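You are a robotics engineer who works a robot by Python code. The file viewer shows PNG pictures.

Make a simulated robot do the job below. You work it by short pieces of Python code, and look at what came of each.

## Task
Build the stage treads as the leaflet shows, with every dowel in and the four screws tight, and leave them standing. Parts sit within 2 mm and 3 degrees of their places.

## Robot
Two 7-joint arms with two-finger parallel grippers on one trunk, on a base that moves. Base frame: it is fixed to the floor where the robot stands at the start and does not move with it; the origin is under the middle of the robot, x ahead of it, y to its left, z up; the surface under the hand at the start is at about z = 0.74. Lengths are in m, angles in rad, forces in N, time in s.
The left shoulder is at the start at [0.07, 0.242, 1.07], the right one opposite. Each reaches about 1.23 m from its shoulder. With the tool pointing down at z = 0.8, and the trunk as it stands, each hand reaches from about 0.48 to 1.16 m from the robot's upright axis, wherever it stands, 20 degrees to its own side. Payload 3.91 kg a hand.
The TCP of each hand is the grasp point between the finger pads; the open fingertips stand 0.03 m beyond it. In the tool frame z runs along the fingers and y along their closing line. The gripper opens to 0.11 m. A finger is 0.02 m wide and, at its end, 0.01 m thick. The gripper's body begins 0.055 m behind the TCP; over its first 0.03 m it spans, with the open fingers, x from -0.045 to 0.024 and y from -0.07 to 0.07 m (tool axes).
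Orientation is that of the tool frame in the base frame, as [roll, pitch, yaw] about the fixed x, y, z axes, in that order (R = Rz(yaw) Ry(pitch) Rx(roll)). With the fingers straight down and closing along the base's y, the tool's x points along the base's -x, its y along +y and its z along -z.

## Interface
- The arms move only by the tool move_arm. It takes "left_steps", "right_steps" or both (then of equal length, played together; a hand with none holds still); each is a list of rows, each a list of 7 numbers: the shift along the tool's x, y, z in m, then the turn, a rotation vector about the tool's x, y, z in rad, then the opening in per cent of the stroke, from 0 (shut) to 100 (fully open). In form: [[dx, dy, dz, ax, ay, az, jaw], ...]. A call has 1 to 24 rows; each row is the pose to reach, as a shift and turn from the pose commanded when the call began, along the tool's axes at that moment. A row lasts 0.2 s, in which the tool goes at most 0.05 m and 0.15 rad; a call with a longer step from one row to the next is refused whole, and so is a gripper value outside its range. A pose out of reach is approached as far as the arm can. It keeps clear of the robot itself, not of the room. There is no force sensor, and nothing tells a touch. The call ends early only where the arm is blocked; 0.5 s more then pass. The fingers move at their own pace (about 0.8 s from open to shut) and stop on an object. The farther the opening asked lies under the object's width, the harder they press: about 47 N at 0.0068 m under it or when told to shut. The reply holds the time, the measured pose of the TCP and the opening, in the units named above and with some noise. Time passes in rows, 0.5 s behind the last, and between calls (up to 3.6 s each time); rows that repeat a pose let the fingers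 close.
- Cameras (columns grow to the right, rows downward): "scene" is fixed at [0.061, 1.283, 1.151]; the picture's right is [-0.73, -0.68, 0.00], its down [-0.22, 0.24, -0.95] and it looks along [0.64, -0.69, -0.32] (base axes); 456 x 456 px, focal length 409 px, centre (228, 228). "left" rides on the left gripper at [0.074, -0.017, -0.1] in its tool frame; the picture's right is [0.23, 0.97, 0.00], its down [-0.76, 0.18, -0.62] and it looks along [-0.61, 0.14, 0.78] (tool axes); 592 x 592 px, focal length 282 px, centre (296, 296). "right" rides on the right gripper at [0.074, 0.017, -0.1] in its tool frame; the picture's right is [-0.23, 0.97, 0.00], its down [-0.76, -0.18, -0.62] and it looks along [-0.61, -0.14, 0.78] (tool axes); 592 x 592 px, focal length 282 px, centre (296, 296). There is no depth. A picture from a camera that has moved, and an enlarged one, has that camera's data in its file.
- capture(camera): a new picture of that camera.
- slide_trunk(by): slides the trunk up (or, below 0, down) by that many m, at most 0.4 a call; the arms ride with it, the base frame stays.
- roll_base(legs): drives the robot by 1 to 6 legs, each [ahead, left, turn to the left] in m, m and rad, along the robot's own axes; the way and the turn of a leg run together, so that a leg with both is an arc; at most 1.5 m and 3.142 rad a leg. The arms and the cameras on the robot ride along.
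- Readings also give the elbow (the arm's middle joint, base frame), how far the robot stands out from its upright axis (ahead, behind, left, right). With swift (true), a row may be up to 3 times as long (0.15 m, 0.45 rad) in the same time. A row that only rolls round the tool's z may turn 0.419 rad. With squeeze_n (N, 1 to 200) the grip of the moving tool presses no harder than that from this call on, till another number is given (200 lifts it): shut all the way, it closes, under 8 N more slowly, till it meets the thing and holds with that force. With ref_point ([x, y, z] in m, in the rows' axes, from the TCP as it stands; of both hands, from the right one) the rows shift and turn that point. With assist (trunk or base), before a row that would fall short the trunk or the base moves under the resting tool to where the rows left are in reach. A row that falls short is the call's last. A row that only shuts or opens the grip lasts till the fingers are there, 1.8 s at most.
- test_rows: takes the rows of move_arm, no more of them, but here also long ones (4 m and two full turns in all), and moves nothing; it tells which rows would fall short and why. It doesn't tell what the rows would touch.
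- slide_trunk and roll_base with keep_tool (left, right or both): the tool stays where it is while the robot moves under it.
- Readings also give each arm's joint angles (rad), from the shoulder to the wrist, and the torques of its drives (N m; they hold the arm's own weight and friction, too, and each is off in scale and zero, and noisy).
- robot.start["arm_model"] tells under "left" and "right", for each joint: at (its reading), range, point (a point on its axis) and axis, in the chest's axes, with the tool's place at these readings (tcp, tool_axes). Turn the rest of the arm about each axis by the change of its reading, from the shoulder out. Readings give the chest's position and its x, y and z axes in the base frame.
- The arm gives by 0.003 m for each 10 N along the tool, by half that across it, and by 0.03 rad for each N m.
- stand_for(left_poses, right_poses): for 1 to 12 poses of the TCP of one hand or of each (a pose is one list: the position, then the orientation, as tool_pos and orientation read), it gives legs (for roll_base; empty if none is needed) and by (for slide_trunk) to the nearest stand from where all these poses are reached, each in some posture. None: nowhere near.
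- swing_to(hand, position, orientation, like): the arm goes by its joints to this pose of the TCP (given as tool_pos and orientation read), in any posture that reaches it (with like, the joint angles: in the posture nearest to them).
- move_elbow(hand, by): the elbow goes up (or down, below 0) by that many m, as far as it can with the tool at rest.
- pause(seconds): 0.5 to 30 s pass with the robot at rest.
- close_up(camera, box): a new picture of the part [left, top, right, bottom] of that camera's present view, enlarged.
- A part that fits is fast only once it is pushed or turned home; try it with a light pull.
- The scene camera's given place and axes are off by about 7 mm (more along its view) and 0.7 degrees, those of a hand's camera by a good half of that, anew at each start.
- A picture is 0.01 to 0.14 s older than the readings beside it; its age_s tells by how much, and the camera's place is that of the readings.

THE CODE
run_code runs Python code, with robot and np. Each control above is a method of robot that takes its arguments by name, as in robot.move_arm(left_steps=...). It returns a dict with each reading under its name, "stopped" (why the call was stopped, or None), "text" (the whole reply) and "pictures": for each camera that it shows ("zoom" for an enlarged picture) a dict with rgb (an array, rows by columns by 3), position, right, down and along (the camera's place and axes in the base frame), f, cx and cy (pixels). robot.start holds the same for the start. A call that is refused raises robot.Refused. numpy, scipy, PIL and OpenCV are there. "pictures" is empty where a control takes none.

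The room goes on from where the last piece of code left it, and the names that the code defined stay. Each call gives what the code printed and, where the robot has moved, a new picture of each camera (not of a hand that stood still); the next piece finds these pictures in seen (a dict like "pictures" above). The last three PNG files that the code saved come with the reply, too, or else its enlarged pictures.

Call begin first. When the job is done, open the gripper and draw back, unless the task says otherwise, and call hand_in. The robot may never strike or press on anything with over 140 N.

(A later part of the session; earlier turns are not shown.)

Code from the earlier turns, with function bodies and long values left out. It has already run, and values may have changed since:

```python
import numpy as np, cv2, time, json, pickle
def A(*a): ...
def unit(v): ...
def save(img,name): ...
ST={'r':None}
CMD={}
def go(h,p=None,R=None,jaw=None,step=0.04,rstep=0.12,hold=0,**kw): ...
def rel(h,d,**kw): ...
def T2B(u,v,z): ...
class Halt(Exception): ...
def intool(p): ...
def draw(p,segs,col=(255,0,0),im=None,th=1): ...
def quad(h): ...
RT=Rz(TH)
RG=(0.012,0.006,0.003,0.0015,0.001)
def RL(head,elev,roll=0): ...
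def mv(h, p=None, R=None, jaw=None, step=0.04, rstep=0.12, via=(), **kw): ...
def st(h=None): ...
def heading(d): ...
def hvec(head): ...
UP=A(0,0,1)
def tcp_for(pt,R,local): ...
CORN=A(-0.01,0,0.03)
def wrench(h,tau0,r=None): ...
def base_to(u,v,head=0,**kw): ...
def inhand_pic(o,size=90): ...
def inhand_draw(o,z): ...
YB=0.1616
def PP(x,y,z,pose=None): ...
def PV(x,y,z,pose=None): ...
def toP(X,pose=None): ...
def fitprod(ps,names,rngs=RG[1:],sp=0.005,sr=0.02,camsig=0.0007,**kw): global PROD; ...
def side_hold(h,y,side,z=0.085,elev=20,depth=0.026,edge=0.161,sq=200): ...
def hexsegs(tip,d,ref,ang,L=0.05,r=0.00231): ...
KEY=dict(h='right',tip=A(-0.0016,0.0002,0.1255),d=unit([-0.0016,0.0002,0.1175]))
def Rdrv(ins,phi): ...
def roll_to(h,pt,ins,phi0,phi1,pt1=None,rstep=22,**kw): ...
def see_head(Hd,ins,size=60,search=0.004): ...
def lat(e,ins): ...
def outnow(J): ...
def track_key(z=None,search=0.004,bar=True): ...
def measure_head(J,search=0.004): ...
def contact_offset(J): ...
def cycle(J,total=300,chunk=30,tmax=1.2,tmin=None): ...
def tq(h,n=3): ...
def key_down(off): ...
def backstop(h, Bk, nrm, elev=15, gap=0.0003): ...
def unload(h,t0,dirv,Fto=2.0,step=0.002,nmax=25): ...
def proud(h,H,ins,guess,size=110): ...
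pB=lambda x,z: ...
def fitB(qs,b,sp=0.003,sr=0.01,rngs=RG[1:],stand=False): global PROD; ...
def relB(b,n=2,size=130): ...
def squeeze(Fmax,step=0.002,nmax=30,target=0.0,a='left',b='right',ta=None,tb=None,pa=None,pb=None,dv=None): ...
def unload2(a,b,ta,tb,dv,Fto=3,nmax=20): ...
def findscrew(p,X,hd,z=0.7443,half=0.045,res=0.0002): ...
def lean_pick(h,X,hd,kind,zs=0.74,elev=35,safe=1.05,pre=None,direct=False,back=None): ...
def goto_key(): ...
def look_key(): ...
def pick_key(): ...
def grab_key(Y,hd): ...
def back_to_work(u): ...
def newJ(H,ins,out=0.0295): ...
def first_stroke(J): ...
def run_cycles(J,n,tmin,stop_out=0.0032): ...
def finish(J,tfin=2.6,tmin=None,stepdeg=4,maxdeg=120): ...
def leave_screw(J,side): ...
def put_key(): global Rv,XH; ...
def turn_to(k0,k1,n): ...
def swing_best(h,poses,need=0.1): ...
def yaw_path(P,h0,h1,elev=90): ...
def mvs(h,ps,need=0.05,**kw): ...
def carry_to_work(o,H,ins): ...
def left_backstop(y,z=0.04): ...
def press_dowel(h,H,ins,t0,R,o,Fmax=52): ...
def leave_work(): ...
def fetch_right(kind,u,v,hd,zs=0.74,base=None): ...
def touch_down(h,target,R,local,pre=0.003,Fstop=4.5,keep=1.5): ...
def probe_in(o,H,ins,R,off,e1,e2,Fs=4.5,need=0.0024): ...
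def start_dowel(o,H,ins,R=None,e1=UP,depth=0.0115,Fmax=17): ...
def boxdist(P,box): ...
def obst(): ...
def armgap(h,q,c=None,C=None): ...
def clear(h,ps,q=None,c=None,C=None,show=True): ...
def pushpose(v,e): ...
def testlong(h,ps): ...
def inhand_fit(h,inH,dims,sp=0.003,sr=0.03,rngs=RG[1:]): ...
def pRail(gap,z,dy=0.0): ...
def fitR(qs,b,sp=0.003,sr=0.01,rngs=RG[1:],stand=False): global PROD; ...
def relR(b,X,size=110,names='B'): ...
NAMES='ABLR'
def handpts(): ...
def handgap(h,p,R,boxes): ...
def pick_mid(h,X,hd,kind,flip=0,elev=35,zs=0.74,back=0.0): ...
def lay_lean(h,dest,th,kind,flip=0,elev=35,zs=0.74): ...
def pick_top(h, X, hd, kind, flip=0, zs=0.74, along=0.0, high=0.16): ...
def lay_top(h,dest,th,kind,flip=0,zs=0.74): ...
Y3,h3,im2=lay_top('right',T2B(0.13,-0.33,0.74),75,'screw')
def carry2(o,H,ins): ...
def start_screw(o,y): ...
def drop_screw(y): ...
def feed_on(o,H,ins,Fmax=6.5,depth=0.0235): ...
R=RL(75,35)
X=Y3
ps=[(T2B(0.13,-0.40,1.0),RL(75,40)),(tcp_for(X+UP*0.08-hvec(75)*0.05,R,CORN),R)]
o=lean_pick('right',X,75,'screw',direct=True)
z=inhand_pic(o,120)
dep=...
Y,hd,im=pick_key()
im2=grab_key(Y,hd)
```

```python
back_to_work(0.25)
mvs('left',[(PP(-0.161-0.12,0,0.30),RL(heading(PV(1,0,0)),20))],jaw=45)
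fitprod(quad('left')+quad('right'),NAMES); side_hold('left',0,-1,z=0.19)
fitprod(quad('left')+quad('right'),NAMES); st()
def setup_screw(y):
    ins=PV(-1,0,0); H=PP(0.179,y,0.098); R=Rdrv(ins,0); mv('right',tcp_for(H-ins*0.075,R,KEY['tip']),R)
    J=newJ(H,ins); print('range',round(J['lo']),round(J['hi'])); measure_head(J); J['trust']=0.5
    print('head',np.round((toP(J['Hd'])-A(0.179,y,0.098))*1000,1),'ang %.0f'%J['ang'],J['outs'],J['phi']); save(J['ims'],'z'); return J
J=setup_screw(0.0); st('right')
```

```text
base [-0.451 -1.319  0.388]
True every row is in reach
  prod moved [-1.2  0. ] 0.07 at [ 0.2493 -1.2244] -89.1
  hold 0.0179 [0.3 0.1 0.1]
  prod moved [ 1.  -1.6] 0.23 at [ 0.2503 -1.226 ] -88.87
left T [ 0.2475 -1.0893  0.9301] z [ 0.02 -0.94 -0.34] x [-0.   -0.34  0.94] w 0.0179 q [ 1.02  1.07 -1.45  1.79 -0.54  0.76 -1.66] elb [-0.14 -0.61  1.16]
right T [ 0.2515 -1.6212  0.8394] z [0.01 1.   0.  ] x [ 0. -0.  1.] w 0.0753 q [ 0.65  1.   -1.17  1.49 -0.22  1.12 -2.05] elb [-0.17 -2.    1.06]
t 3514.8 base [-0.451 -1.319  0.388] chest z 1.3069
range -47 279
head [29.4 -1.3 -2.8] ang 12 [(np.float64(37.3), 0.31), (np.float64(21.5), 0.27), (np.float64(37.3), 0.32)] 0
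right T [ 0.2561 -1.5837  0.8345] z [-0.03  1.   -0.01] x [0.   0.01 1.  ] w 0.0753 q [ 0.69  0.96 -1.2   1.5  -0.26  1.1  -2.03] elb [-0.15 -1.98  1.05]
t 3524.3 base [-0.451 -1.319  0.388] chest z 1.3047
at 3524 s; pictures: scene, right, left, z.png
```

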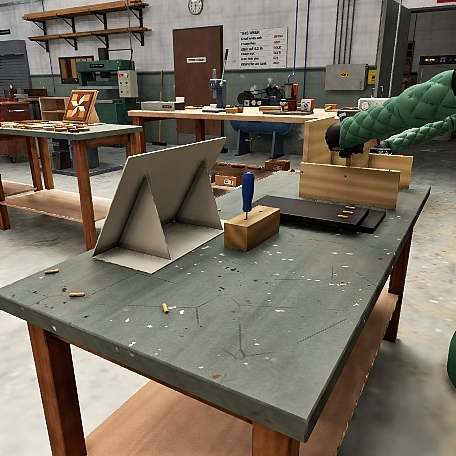

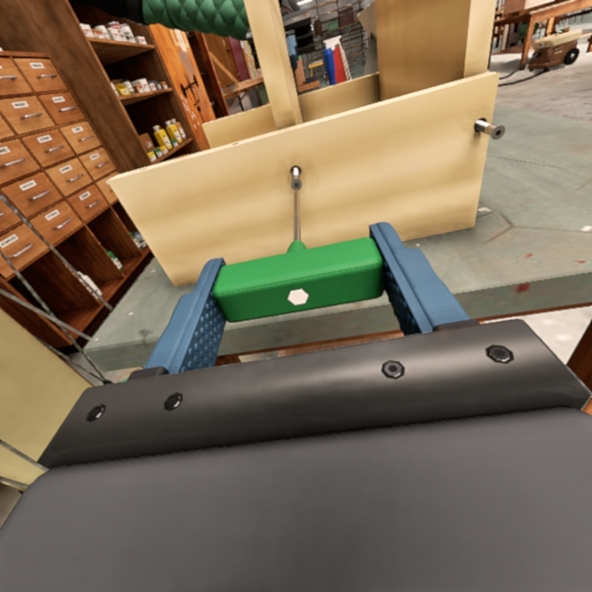

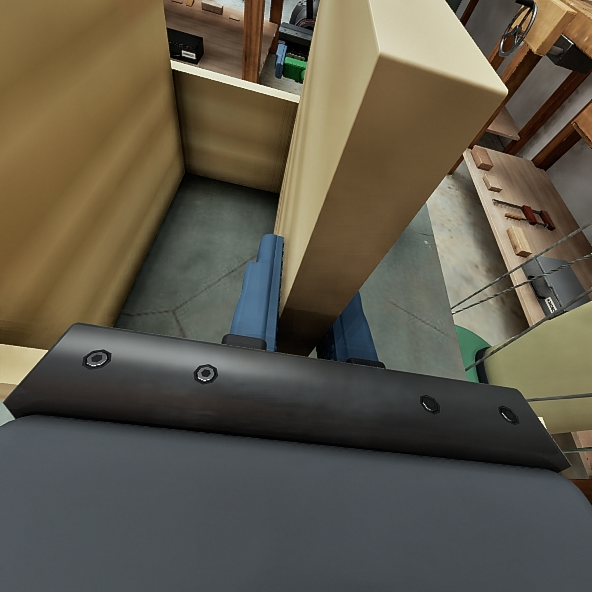

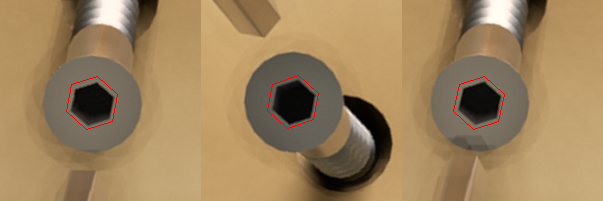

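```python
def upd_range(J):
    q7=ST['r']['right_joint angles'][6]; J['lo']=float(J['phi']+np.rad2deg(-3.0-q7)+12); J['hi']=float(J['phi']+np.rad2deg(3.0-q7)-10)
def stroke(J,total=300,chunk=30,tmax=1.2):
    ins=J['ins']; ts=[]; done=0
    while done<total-1e-6:
        c=min(chunk,total-done,np.rad2deg(2.86-ST['r']['right_joint angles'][6]))
        if c<3: break
        p1=J['ptc']+ins*0.003*c/360
        roll_to('right',J['ptc'],ins,J['phi'],J['phi']+c,p1,rstep=15,tolp=0.03,tolr=0.2); J['ptc']=p1; J['phi']+=c; done+=c
        t=ST['r']['right_joint torques'][6]; ts.append(t)
        if t>tmax: break
    return done,ts
def run_cycles(J,n,tmin,stop_out=0.0032):
    for i in range(n):
        if outnow(J)<stop_out: break
        upd_range(J); done,ts,adv=cycle(J,tmax=1.6,tmin=tmin)
        if adv<0.0008 or max(ts)>1.6: print('stop: adv',adv); break
upd_range(J); first_stroke(J); save(J['ims'],'z'); st('right')
```

```text
0.2 0.3 1.3 0.7 0.6 [d5 k2.5 s0.3 0.6
turned 295.8044659836279 0.43 0.38 0.18 0.34 0.39 0.28 0.33 0.24 0.50 0.54
head [ -3.1 -25.6   0.2] ang 5 [(np.float64(23.8), 0.64), (np.float64(25.8), 0.33)] key [  2.6   0.5 125.3]
right T [ 0.2574 -1.5834  0.8374] z [-0.02  1.   -0.02] x [-0.24  0.01  0.97] w 0.0753 q [ 0.58  0.93 -1.02  1.5  -0.38  1.1  -2.18] elb [-0.17 -1.97  1.03]
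t 3556.5 base [-0.451 -1.319  0.388] chest z 1.3048
at 3556 s; pictures: scene, right, z.png
```

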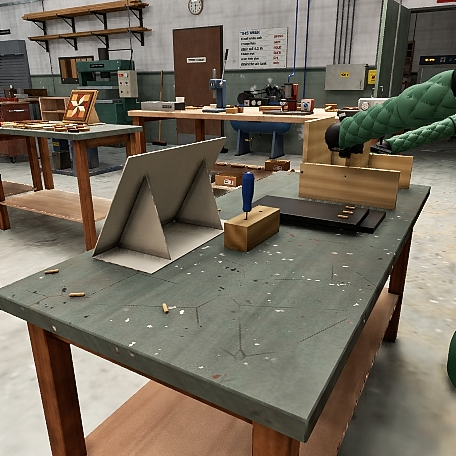

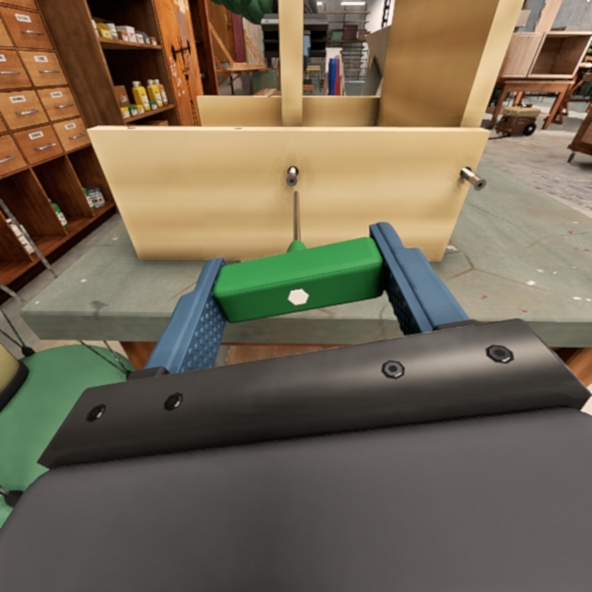

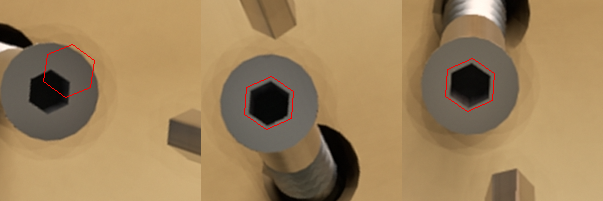

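```python
measure_head(J); print(np.round(RT.T@(J['Hd']-J['H0'])*1000,1),J['outs'])
run_cycles(J,2,None); run_cycles(J,2,0.3); save(J['ims'],'z'); st('right')
```

```text
[ -3.2 -26.1   0. ] [(np.float64(25.8), 0.34), (np.float64(26.0), 0.61), (np.float64(25.6), 0.34)]
1.8 0.8 0.3 [d7 k2.6 s0.0 0.5 | turned 298 t7 0.4 0.3 0.4 0.3 0.2 0.6 0.2 0.4 0.6 0.3 | out 21.5 [19.1, 21.7, 23.9] ang 59 key [  2.7   0.4 125.3] 0.92
2.2 0.3 0.4 [d6 k2.7 s0.0 0.5 | turned 300 t7 0.7 0.3 0.9 0.5 0.5 0.6 0.3 0.4 0.6 0.7 | out 19.2 [17.2, 18.8, 21.4] ang 55 key [  2.7   0.5 125.3] 0.84
2.3 1.1 1.0 0.4 [d5 k2.4 s0.1 0.5 t0.19] [d2 k-5.0 s0.1 0.5 [d6 k2.1 s0.1 0.5 t0.42] | turned 300 t7 0.5 0.4 0.6 0.5 0.6 0.4 0.5 0.6 0.5 0.7 | out 16.5 [14.5, 16.9, 18.3] ang 50 key [  3.1   0.4 125.3] 0.87
1.0 0.7 0.2 [d4 k2.9 s0.1 0.5 t0.51] | turned 300 t7 0.3 0.5 0.5 0.7 0.8 0.6 0.4 0.7 0.6 0.6 | out 14.4 [12.6, 14.6, 15.8] ang 46 key [  3.1   0.3 125.3] 0.87
right T [ 0.2513 -1.5697  0.8385] z [-0.02  1.   -0.02] x [-0.31  0.02  0.95] w 0.0752 q [ 0.62  0.95 -1.09  1.53 -0.34  1.06 -2.28] elb [-0.16 -1.98  1.04]
t 3694.1 base [-0.451 -1.319  0.388] chest z 1.3061
at 3694 s; pictures: scene, right, z.png
```

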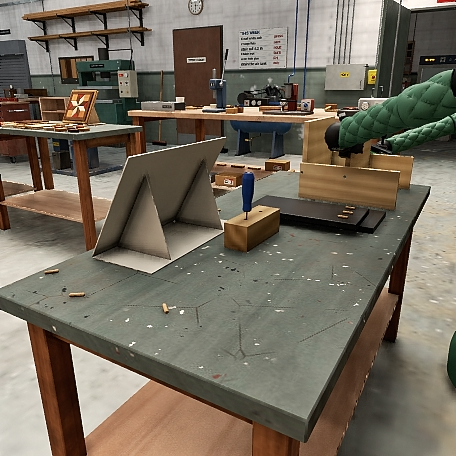

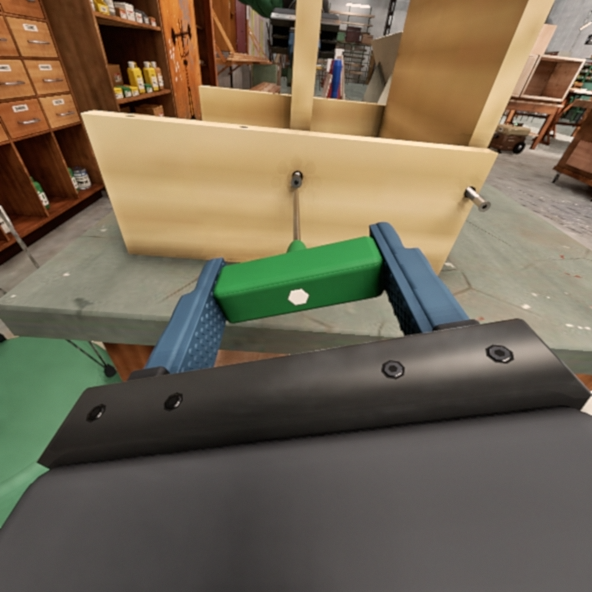

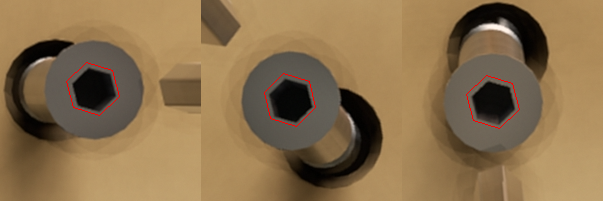

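```python
run_cycles(J,6,0.35,stop_out=0.0036); save(J['ims'],'z')
```

```text
Traceback (most recent call last):
  File "code212", line 1, in <module>
    run_cycles(J,6,0.35,stop_out=0.0036); save(J['ims'],'z')
    ~~~~~~~~~~^^^^^^^^^^^^^^^^^^^^^^^^^^
  File "code210", line 16, in run_cycles
    upd_range(J); done,ts,adv=cycle(J,tmax=1.6,tmin=tmin)
                              ~~~~~^^^^^^^^^^^^^^^^^^^^^^
Halt: not engaged 1.6 0.2 0.8 0.3 [d5 k2.5 s0.0 0.5 t0.32] [d2 k-4.6 s0.0 0.5 [d5 k2.2 s0.1 0.5 t0.27] [d2 k-4.5 s0.7 0.5 [d7 k2.3 s0.0 0.5 t0.33] [d6 k2.0 s0.1 0.5 t0.31]
at 3739 s; pictures: scene, right, 6926_zoom.png, 6939_zoom.png, 6955_zoom.png
```

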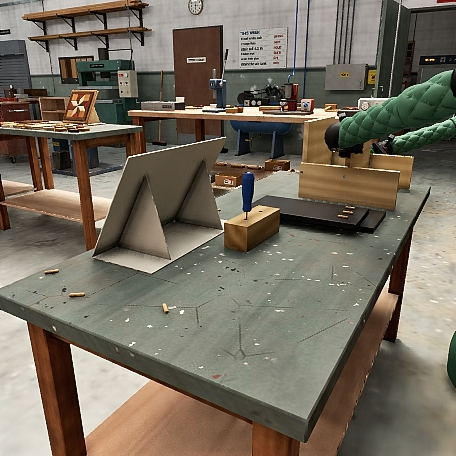

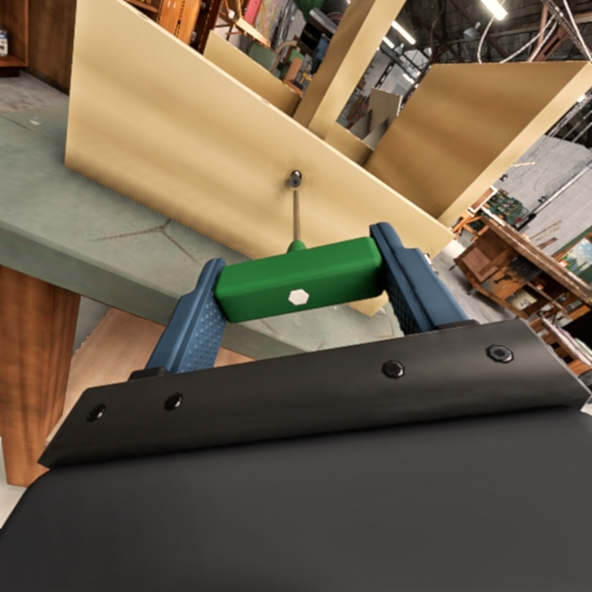

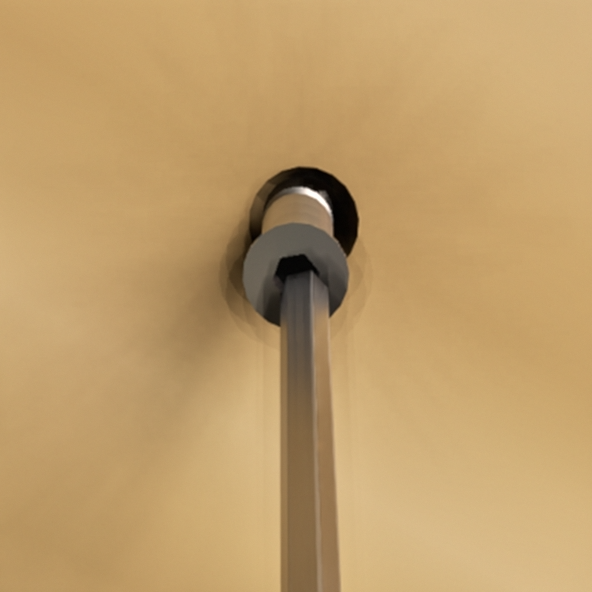

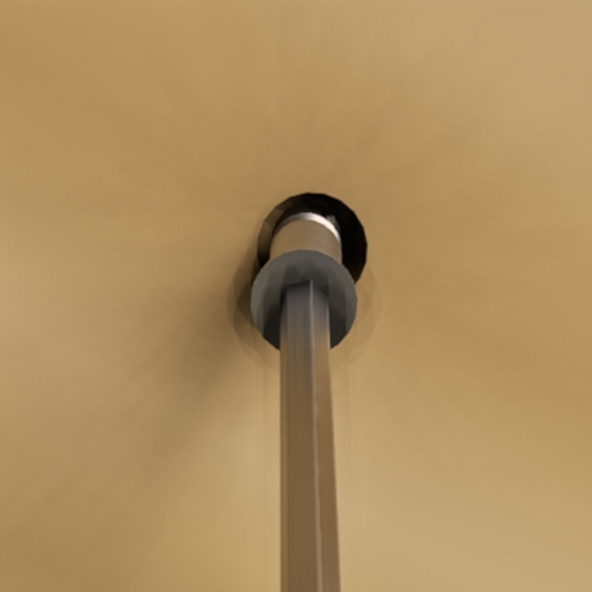

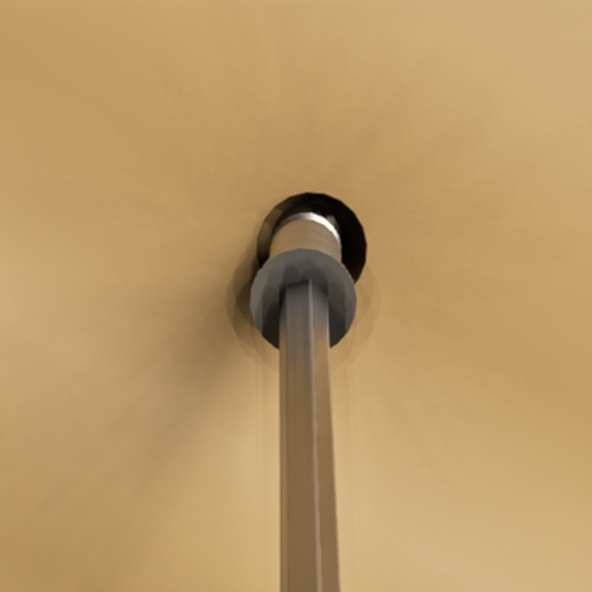

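```python
upd_range(J); track_key(search=0.005); measure_head(J); print(J['ang'],J['outs'])
run_cycles(J,6,None,stop_out=0.0036); save(J['ims'],'z')
```

```text
49.04392913103716 [(np.float64(14.6), 0.47), (np.float64(19.2), 0.93), (np.float64(14.6), 0.41)]
1.3 0.6 0.3 [d6 k2.7 s0.1 0.5 | turned 300 t7 1.0 0.5 0.4 0.3 0.7 0.6 0.7 0.7 0.4 0.6 | out 11.9 [10.4, 12.0, 13.4] ang 45 key [  3.5   0.2 125.3] 0.86
2.3 0.3 0.6 [d3 k2.6 s0.1 0.5 | turned 300 t7 0.7 0.6 0.8 0.5 0.6 0.5 0.7 0.9 0.8 0.7 | out 9.8 [7.8, 10.2, 11.4] ang 41 key [  3.6   0.2 125.3] 0.88
0.9 0.7 0.3 [d4 k2.6 s0.2 0.5 | turned 265 t7 1.0 1.0 0.9 0.8 0.7 0.8 0.6 0.7 0.8 | out 7.4 [5.4, 7.6, 9.2] ang 1 key [  3.8   0.2 125.3] 0.91
1.4 0.9 0.4 [d3 k2.4 s0.1 0.6 | turned 300 t7 0.9 1.0 1.1 0.8 0.8 0.8 0.9 0.9 1.0 1.0 | out 5.5 [4.6, 5.6, 6.4] ang 55 key [  3.8   0.2 125.3] 0.93
1.0 0.9 1.1 0.3 [d4 k2.0 s0.1 0.5 | turned 300 t7 1.0 0.8 1.2 1.2 0.7 0.8 0.9 0.9 1.1 1.0 | out 3.9 [2.2, 5.6, 4.0] ang 49 key [  4.    0.4 125.3] 0.87
0.8 0.8 0.1 [d5 k2.4 s0.1 0.6 | turned 300 t7 1.3 0.9 1.2 1.1 1.0 0.9 1.1 1.1 1.0 1.0 | out 1.6 [0.2, 3.0, 1.6] ang 44 key [  4.    0.3 125.2] 0.89
at 3918 s; pictures: scene, right, z.png
```

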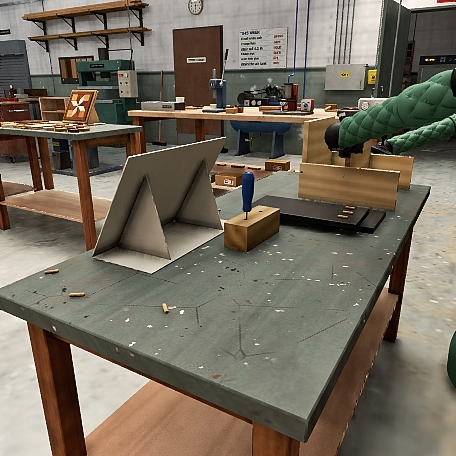

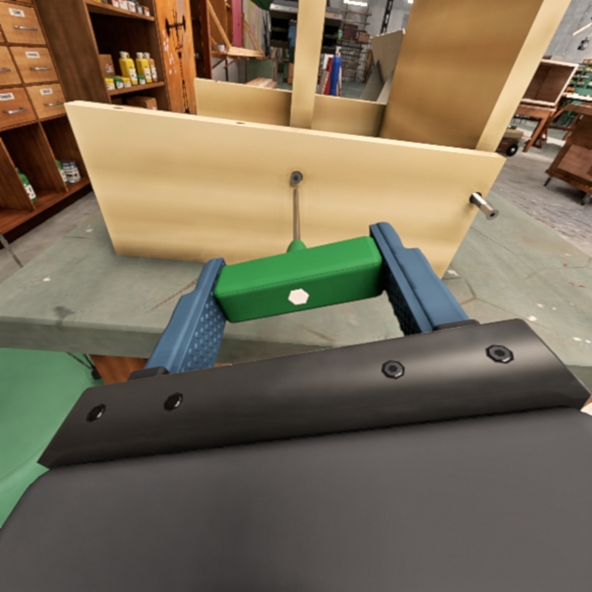

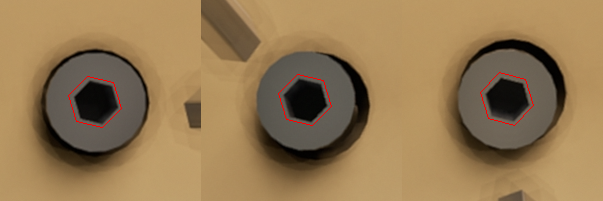

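```python
upd_range(J); t=finish(J,stepdeg=5,maxdeg=290); save(J['ims'],'z'); st('right')
```

```text
2.3 0.4 1.1 0.8 0.4 [d4 k2.3 s0.2 0.6
5:0.93/1.7 10:1.01/1.8 15:1.06/1.6 20:1.24/1.7 25:1.16/1.6 30:0.98/1.7 35:1.15/1.6 40:0.83/1.5 45:1.07/1.6 50:1.08/1.6 55:1.02/2.0 60:1.06/1.7 65:1.03/1.5 70:1.07/1.6 75:1.05/1.7 80:1.27/1.6 85:1.04/1.7 90:1.13/1.7 95:1.08/1.5 100:1.10/1.5 105:1.10/1.5 110:1.14/2.0 115:1.24/1.5 120:0.85/1.7 125:0.84/1.7 130:1.31/1.5 135:1.10/1.8 140:1.13/1.5 145:1.27/1.6 150:1.00/1.6 155:1.08/1.5 160:1.16/1.6 165:1.36/1.7 170:1.27/1.7 175:1.18/1.6 180:1.01/1.8 185:1.11/1.8 190:1.15/1.5 195:0.93/1.4 200:1.04/1.7 205:0.99/1.3 210:1.39/1.3 215:1.15/1.7 220:1.01/1.6 225:1.23/1.4 230:1.03/1.4 235:1.15/1.8 240:0.99/1.8 245:1.30/1.5 250:1.12/1.8 255:1.14/1.6 260:1.20/1.7 265:1.21/1.9 270:1.06/1.5 275:1.18/1.5 280:0.99/1.3 285:0.98/1.6 290:1.14/1.5
final torque 1.14 turned 290.0 phi meas 242.6
ang 27.3 [(np.float64(-1.4), 0.83), (np.float64(1.0), 0.73), (np.float64(0.0), 0.58)]
right T [ 0.2499 -1.5498  0.8388] z [-0.01  1.   -0.03] x [-0.32  0.02  0.95] w 0.0753 q [ 0.64  0.94 -1.13  1.56 -0.33  1.   -2.3 ] elb [-0.16 -1.98  1.04]
t 3996.8 base [-0.451 -1.319  0.388] chest z 1.3045
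at 3997 s; pictures: scene, z.png
```

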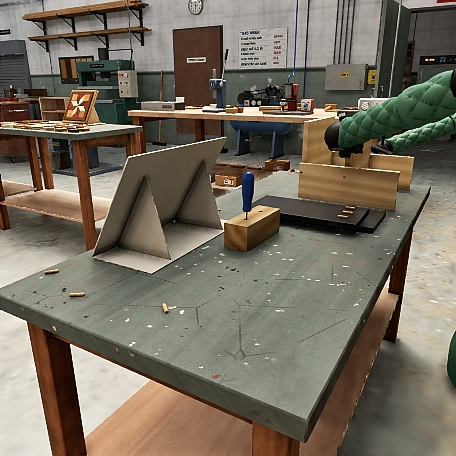

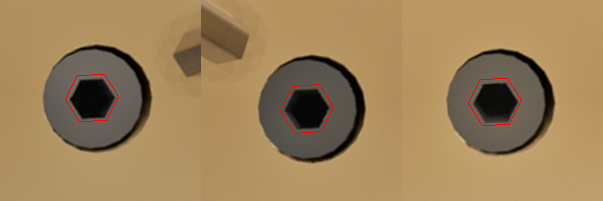

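```python
upd_range(J); t=finish(J,stepdeg=4,maxdeg=140); save(J['ims'],'z')
```

```text
Traceback (most recent call last):
  File "code215", line 1, in <module>
    upd_range(J); t=finish(J,stepdeg=4,maxdeg=140); save(J['ims'],'z')
                    ~~~~~~^^^^^^^^^^^^^^^^^^^^^^^^
  File "code164", line 2, in finish
    ins=J['ins']; m,pre=engage(J,tmin=tmin); print(m); tot=pre
                        ~~~~~~^^^^^^^^^^^^^
Halt: not engaged 0.6 0.3 0.3 [d5 k0.1 s0.2 0.7 [d5 k-0.2 s0.5 0.7 [d5 k-0.5 s0.2 0.7 [d2 k-1.7 s0.0 0.7 [d5 k0.4 s0.2 0.7 [d5 k-1.6 s0.3 0.7
at 4030 s; pictures: scene, right, 7501_zoom.png, 7512_zoom.png, 7523_zoom.png
```

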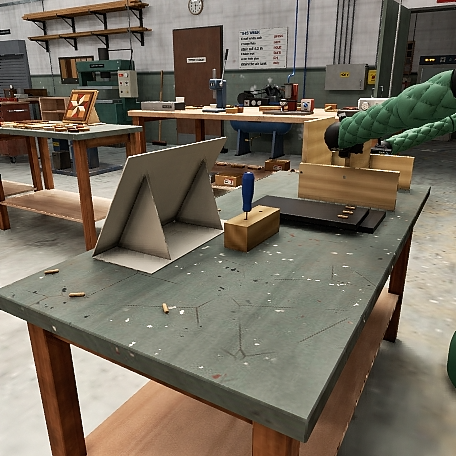

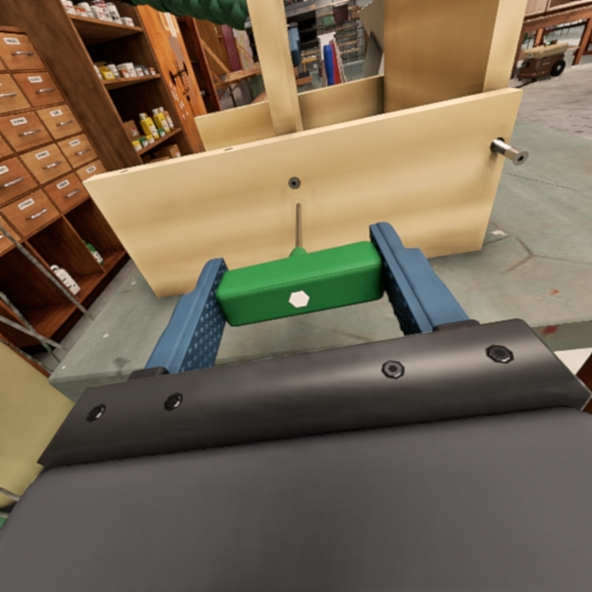

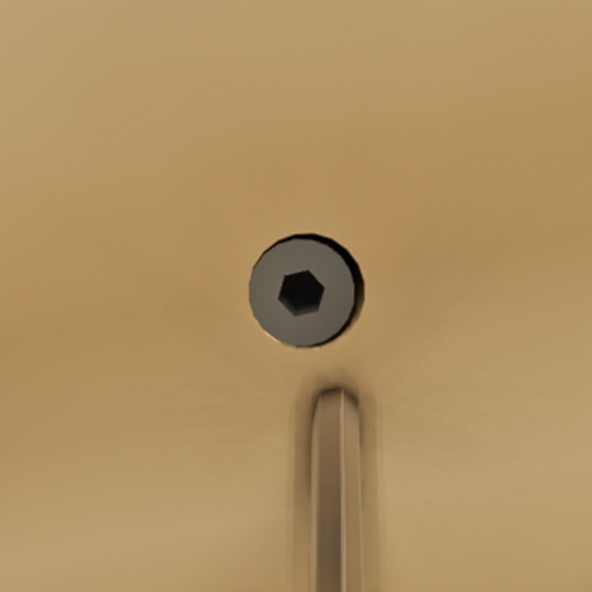

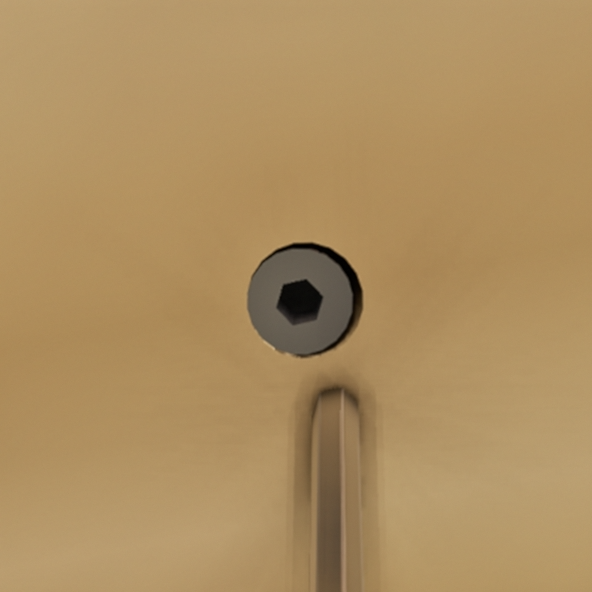

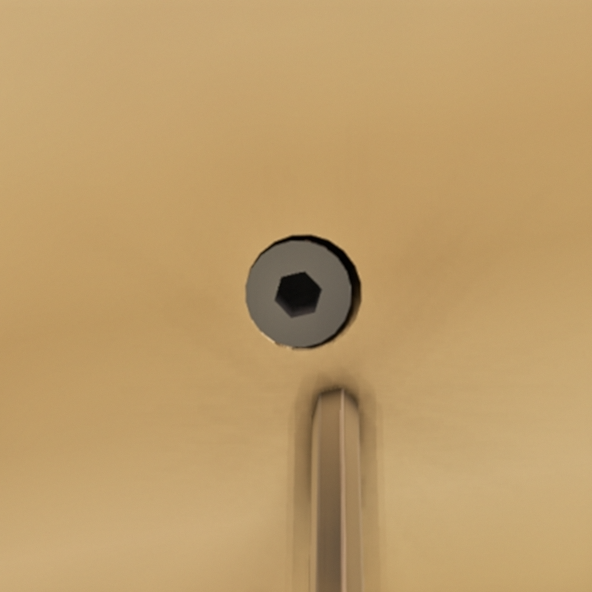

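```python
print(J['ksc'],KEY['tip'])
mv('right',CMD['right'][0]-J['ins']*0.015)
top=KEY['top']; KEY['tip']=A(-0.007,0.003,0.125); KEY['d']=unit(KEY['tip']-top)
sc,z=track_key(search=0.006); print(sc,np.round(KEY['tip']*1000,1),np.round(KEY['top']*1000,1)); sc,z=track_key(search=0.003); print(sc,np.round(KEY['tip']*1000,1))
save(draw(intool(z),hexsegs(KEY['tip'],KEY['d'],A(0,1,0),0,L=0.03)),'z'); print(ST['r']['right_gripper_width'])
```

```text
0.9183341860771179 [ 0.0037 -0.0004  0.1252]
0.8763067126274109 [ -7.3   0.2 125.1] [-0.8  0.3 -3.5]
0.8940595984458923 [ -7.2   0.2 125.1]
0.0753
at 4031 s; pictures: scene, right, z.png
```

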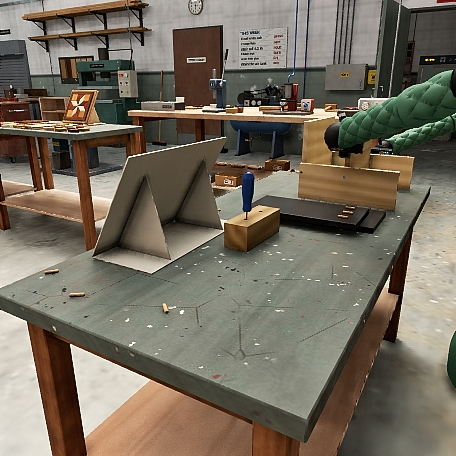

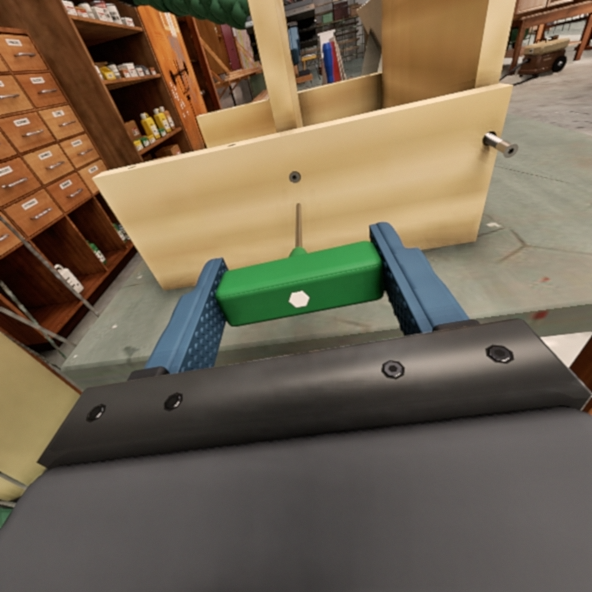

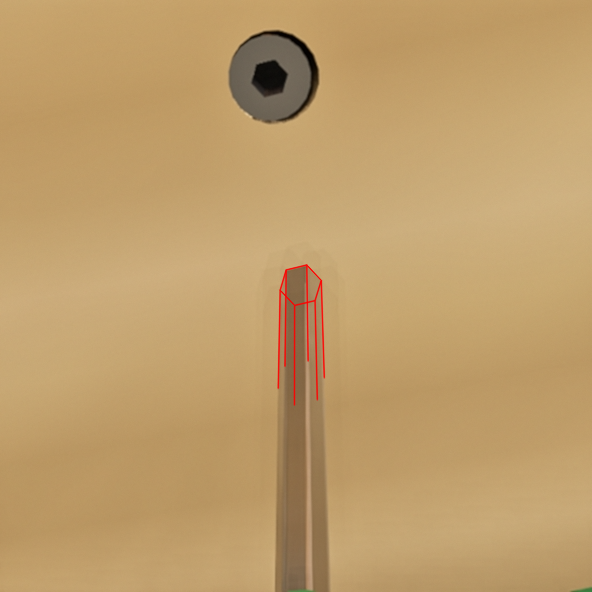

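```python
def engage(J,Fpush=8,tmin=None):
    h='right'; ins=J['ins']; msg=[]; iT=RT.T@ins
    for tries in range(5):
        Hd=J['Hd']; want=J['ang']-30; phi=J['lo']+((want-J['lo'])%60)
        roll_to(h,Hd-ins*0.026,ins,J['phi'],phi,rstep=8); J['phi']=phi; off=np.zeros(3)
        for k,d in enumerate((0.024,0.020,0.018,0.017,0.016,0.016)):
            R=Rdrv(ins,phi); go(h,tcp_for(Hd-ins*d+off,R,KEY['tip']),R,verbose=False); z,Y,ang,sc,im=see_head(Hd,ins,size=70,search=0.003); P,Rm=z['tool']
            e=lat(P+Rm@KEY['tip']-(Y if sc>0.6 else Hd),ins); off=off-e*(0.7 if k<2 else 0.5); msg.append('%.1f'%(np.linalg.norm(e)*1000))
            if k>=2 and np.linalg.norm(e)<0.0007: break
        at=lambda d: go(h,tcp_for(Hd+ins*d+off,R,KEY['tip']),R,verbose=False,step=0.004,tolp=0.03)
        at(-0.005); at(-0.003); t0=tq(h,2); d=-0.003; ok=False
        for sub in range(2):
            while d<0.011:
                d+=0.001; at(d); f=wrench(h,t0)@iT
                if f>5 and d>0.0005: break
            e,k,side,sh=contact_offset(J); msg.append('[d%.0f k%.1f s%.1f %.1f]'%(d*1000,k*1000,side*1000,sh))
            if sh>0.3 and side<0.0005 and 0.0014<k<0.0055: ok=True; break
            if not(k<-0.002 and side<0.001): break
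        if ok: break
        at(min(d,0.001)-0.004); at(-0.014); mv(h,tcp_for(Hd-ins*0.03,R,KEY['tip']),R); sc,z=track_key(search=0.013); sc,z=track_key(search=0.003); msg.append('retrack %s %.2f'%(np.round(KEY['tip']*1000,1),sc)); measure_head(J)
    if not ok: raise Halt('not engaged '+' '.join(msg))
    while d<0.016 and f<Fpush:
        d+=0.001; at(d); f=wrench(h,t0)@iT
    J['ptc']=Hd+ins*d+off*0.7; J['t0']=t0
    return ' '.join(msg),0
upd_range(J); measure_head(J); print(J['ang'],J['outs']); upd_range(J); t=finish(J,stepdeg=4,maxdeg=140); save(J['ims'],'z')
```

```text
27.37095195041601 [(np.float64(-0.2), 0.58), (np.float64(0.2), 0.6), (np.float64(0.0), 0.58)]
1.2 0.5 0.4 [d2 k2.8 s1.1 0.5] retrack [ -7.3   0.1 125.1] 0.96 1.4 0.0 0.8 0.3 [d3 k2.5 s0.1 0.6]
4:0.64/0.6 8:1.08/1.9 12:1.35/2.2 16:1.67/2.2 20:1.82/2.8 24:1.90/3.3 28:2.08/3.5 32:2.27/3.7
2:2.56/4.3
2:2.62/4.5
2:2.69/4.6
2:2.38/4.1
2:2.38/4.5
2:2.71/5.3
final torque 2.61 turned 44 phi meas 36.8
ang 59.9 [(np.float64(1.2), 0.61), (np.float64(0.4), 0.56), (np.float64(1.2), 0.64)]
at 4095 s; pictures: scene, right, z.png
```

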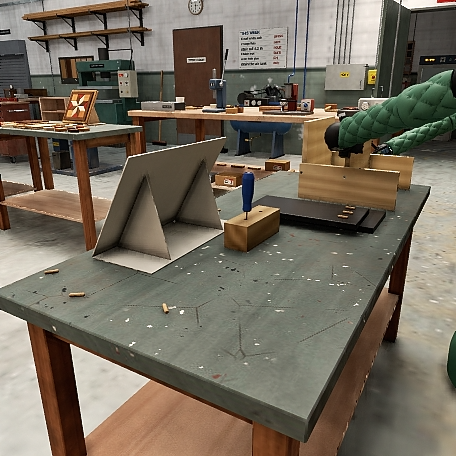

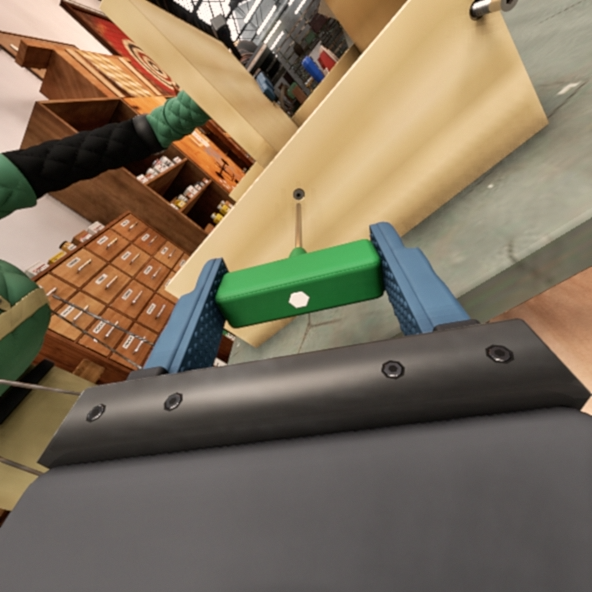

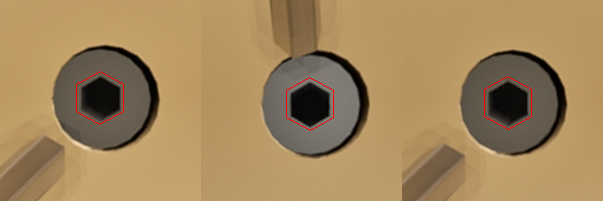

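```python
leave_screw(J,-1); fitprod(quad('left')+quad('right'),NAMES,rngs=RG)
mv('right',CMD['right'][0]+hvec(-90)*0.04)
ps=[(PP(-0.161-0.12,YB,0.30),RL(heading(PV(1,0,0)),20))]; clear('left',ps+[(PP(-0.135,YB,0.19),ps[0][1])]); mvs('left',ps,jaw=45)
fitprod(quad('left')+quad('right'),NAMES); side_hold('left',YB,-1,z=0.19)
R=Rdrv(PV(-1,0,0),0); mv('right',tcp_for(PP(0.179+0.10,YB,0.098),R,KEY['tip']),R); fitprod(quad('left')+quad('right'),NAMES)
sc,z=track_key(search=0.004); print(sc,KEY['tip'])
J=setup_screw(YB); st()
```

```text
prod moved [-4.8 10. ] -1.3 at [ 0.2455 -1.216 ] -90.18
  reach 2 / 2 margin [0.76, 0.96] gap [(0.1, 'leaf'), (0.1, 'B')]
  prod moved [1.3 1.6] 0.08 at [ 0.2469 -1.2144] -90.09
  hold 0.018 [0.2 1.6 0.1]
  prod moved [0.8 1.1] -0.22 at [ 0.2477 -1.2133] -90.31
0.7227337956428528 [-0.0071  0.0001  0.1252]
range -49 277
head [31.4 -0.3 -2.6] ang 12 [(np.float64(37.1), 0.26), (np.float64(21.5), 0.34), (np.float64(36.9), 0.26)] 0
left T [ 0.4075 -1.079   0.93  ] z [-0.01 -0.94 -0.34] x [-0.01 -0.34  0.94] w 0.0179 q [ 1.11  0.84 -1.42  1.36 -0.52  1.01 -1.68] elb [-0.04 -0.69  1.14]
right T [ 0.408  -1.5727  0.8357] z [0.02 1.   0.05] x [-0.01 -0.05  1.  ] w 0.0758 q [ 0.82  0.72 -1.17  1.09 -0.26  1.25 -1.98] elb [-0.05 -1.89  1.02]
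t 4125.1 base [-0.451 -1.319  0.388] chest z 1.3056
at 4125 s; pictures: scene, right, left, z.png
```

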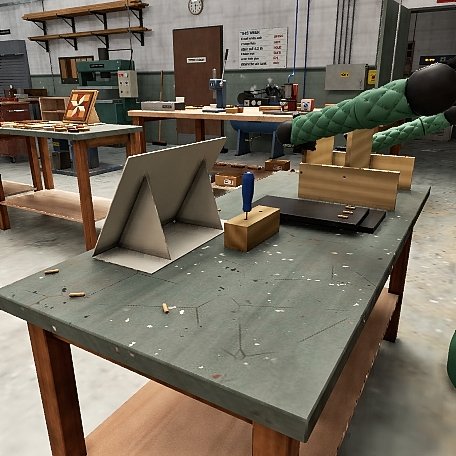

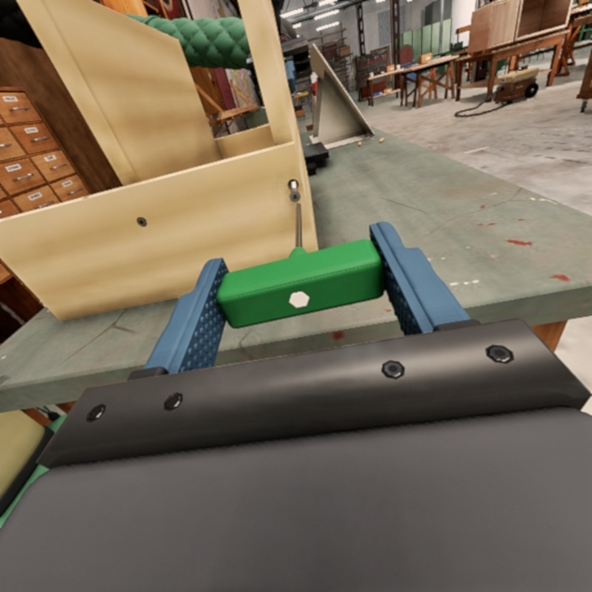

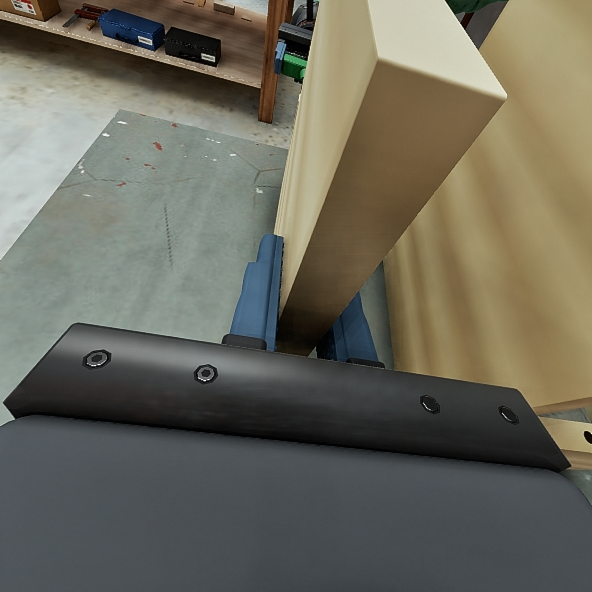

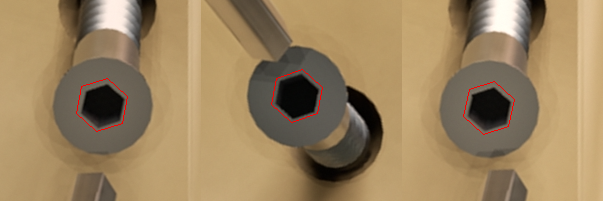

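```python
upd_range(J); first_stroke(J); measure_head(J); print(np.round(RT.T@(J['Hd']-J['H0'])*1000,1),J['outs']); save(J['ims'],'z')
```

```text
3.4 0.4 0.3 [d3 k2.5 s0.1 0.5]
turned 293.2104741044637 0.26 0.31 0.31 0.31 0.39 0.16 0.33 0.47 0.38 0.43
head [ -2.3 -27.6  -0.2] ang 58 [(np.float64(22.2), 0.86), (np.float64(22.8), 0.67), (np.float64(25.4), 0.4)] key [ -6.5   0.2 125.2]
[ -3.7 -27.2   0.2] [(np.float64(25.1), 0.42), (np.float64(28.1), 0.7), (np.float64(25.5), 0.39)]
at 4164 s; pictures: scene, right, z.png
```

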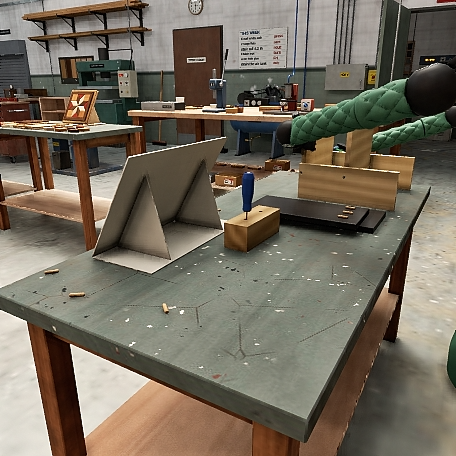

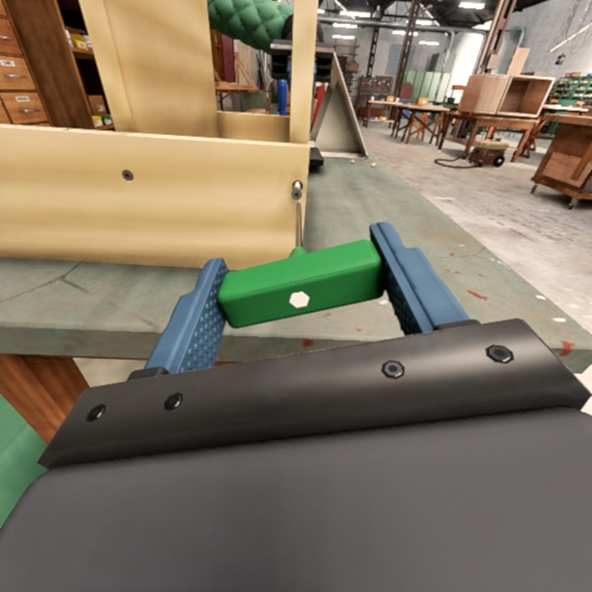

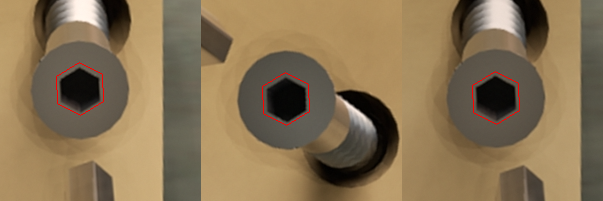

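```python
run_cycles(J,5,None); save(J['ims'],'z')
```

```text
0.3 0.3 0.7 0.6 [d7 k3.6 s0.0 0.5] | turned 300 t7 0.6 0.4 0.3 0.3 0.2 0.6 0.5 0.4 0.4 0.7 | out 21.3 [20.1, 21.1, 22.7] ang 52 key [ -6.4   0.3 125.2] 0.97
1.0 0.1 0.7 [d3 k-2.6 s0.6 0.2] [d5 k-2.6 s0.6 0.2] retrack [ -0.1   0.1 125.3] 0.94 0.8 0.4 0.2 [d6 k2.7 s0.2 0.5] | turned 300 t7 0.5 0.6 0.1 0.4 0.4 0.5 0.3 0.5 0.4 0.6 | out 19.7 [18.5, 20.1, 20.7] ang 45 key [ -0.1   0.1 125.3] 0.94
1.0 0.3 0.8 1.0 0.9 0.6 [d6 k2.4 s0.2 0.5] | turned 300 t7 0.7 0.5 0.5 0.6 0.6 0.2 0.5 0.6 0.3 0.3 | out 17.5 [16.2, 18.0, 18.2] ang 41 key [ -0.1   0.1 125.3] 0.93
1.7 0.5 0.4 [d5 k2.6 s0.1 0.5] | turned 262 t7 0.4 0.6 0.6 0.5 0.6 0.9 0.8 0.8 0.7 | out 14.7 [14.1, 13.9, 16.1] ang 58 key [ -0.    0.2 125.3] 0.97
1.3 0.5 0.2 [d5 k2.7 s0.0 0.5] | turned 300 t7 0.8 0.7 0.5 0.4 0.7 0.7 0.3 0.6 0.8 0.9 | out 12.7 [11.6, 12.6, 14.0] ang 52 key [  0.1   0.2 125.3] 0.97
at 4328 s; pictures: scene, right, z.png
```

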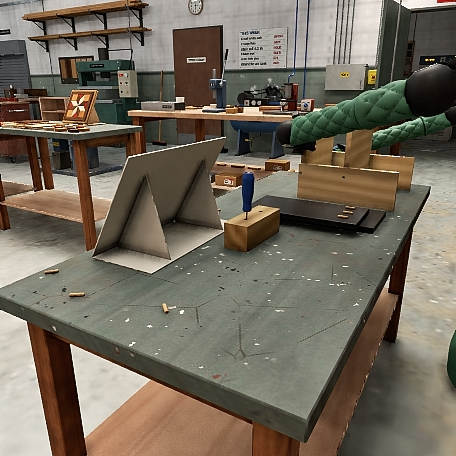

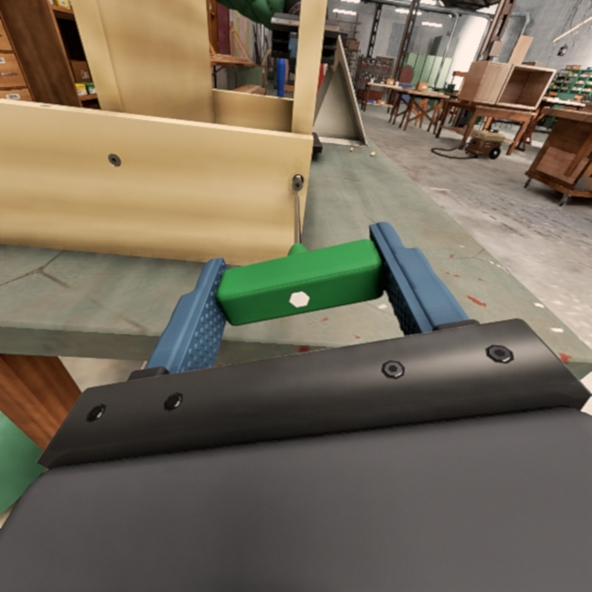

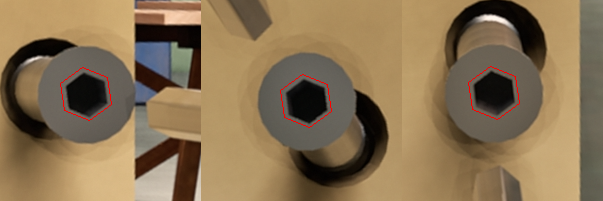

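```python
run_cycles(J,6,None,stop_out=0.0022); save(J['ims'],'z')
```

```text
1.6 0.1 0.7 [d3 k2.8 s0.0 0.5] | turned 300 t7 0.7 0.8 0.6 0.8 0.5 0.7 0.9 0.7 0.5 1.1 | out 10.7 [9.6, 10.8, 11.6] ang 46 key [  0.1   0.2 125.3] 0.97
1.3 0.3 0.5 [d4 k2.7 s0.0 0.5] | turned 300 t7 1.0 0.9 0.8 0.9 0.6 0.8 0.8 0.8 1.0 0.9 | out 8.9 [7.0, 10.4, 9.2] ang 41 key [  0.1   0.2 125.3] 0.94
1.0 0.7 0.5 [d7 k2.5 s0.0 0.5] | turned 262 t7 0.6 0.9 0.6 0.8 1.0 1.0 0.8 1.1 0.9 | out 5.7 [4.7, 5.5, 7.1] ang 57 key [  0.2   0.1 125.3] 0.97
2.0 0.8 0.6 [d6 k2.5 s0.1 0.5] | turned 300 t7 1.0 0.9 1.0 0.8 1.0 0.9 0.9 0.8 1.1 1.0 | out 3.7 [3.0, 3.4, 4.6] ang 51 key [  0.3   0.1 125.3] 0.98
0.7 0.2 0.5 [d7 k2.7 s0.1 0.5] | turned 300 t7 1.0 1.1 1.2 1.0 1.3 1.0 0.9 1.1 1.0 1.1 | out 2.3 [1.0, 3.6, 2.4] ang 45 key [  0.4   0.2 125.3] 0.97
1.9 1.0 1.0 1.0 0.6 [d6 k2.8 s0.1 0.5] | turned 300 t7 1.0 1.2 1.3 1.0 1.2 0.8 1.2 1.0 1.0 1.1 | out 0.0 [-1.2, 1.2, 0.0] ang 39 key [  0.4   0.2 125.3] 0.93
at 4503 s; pictures: scene, right, z.png
```

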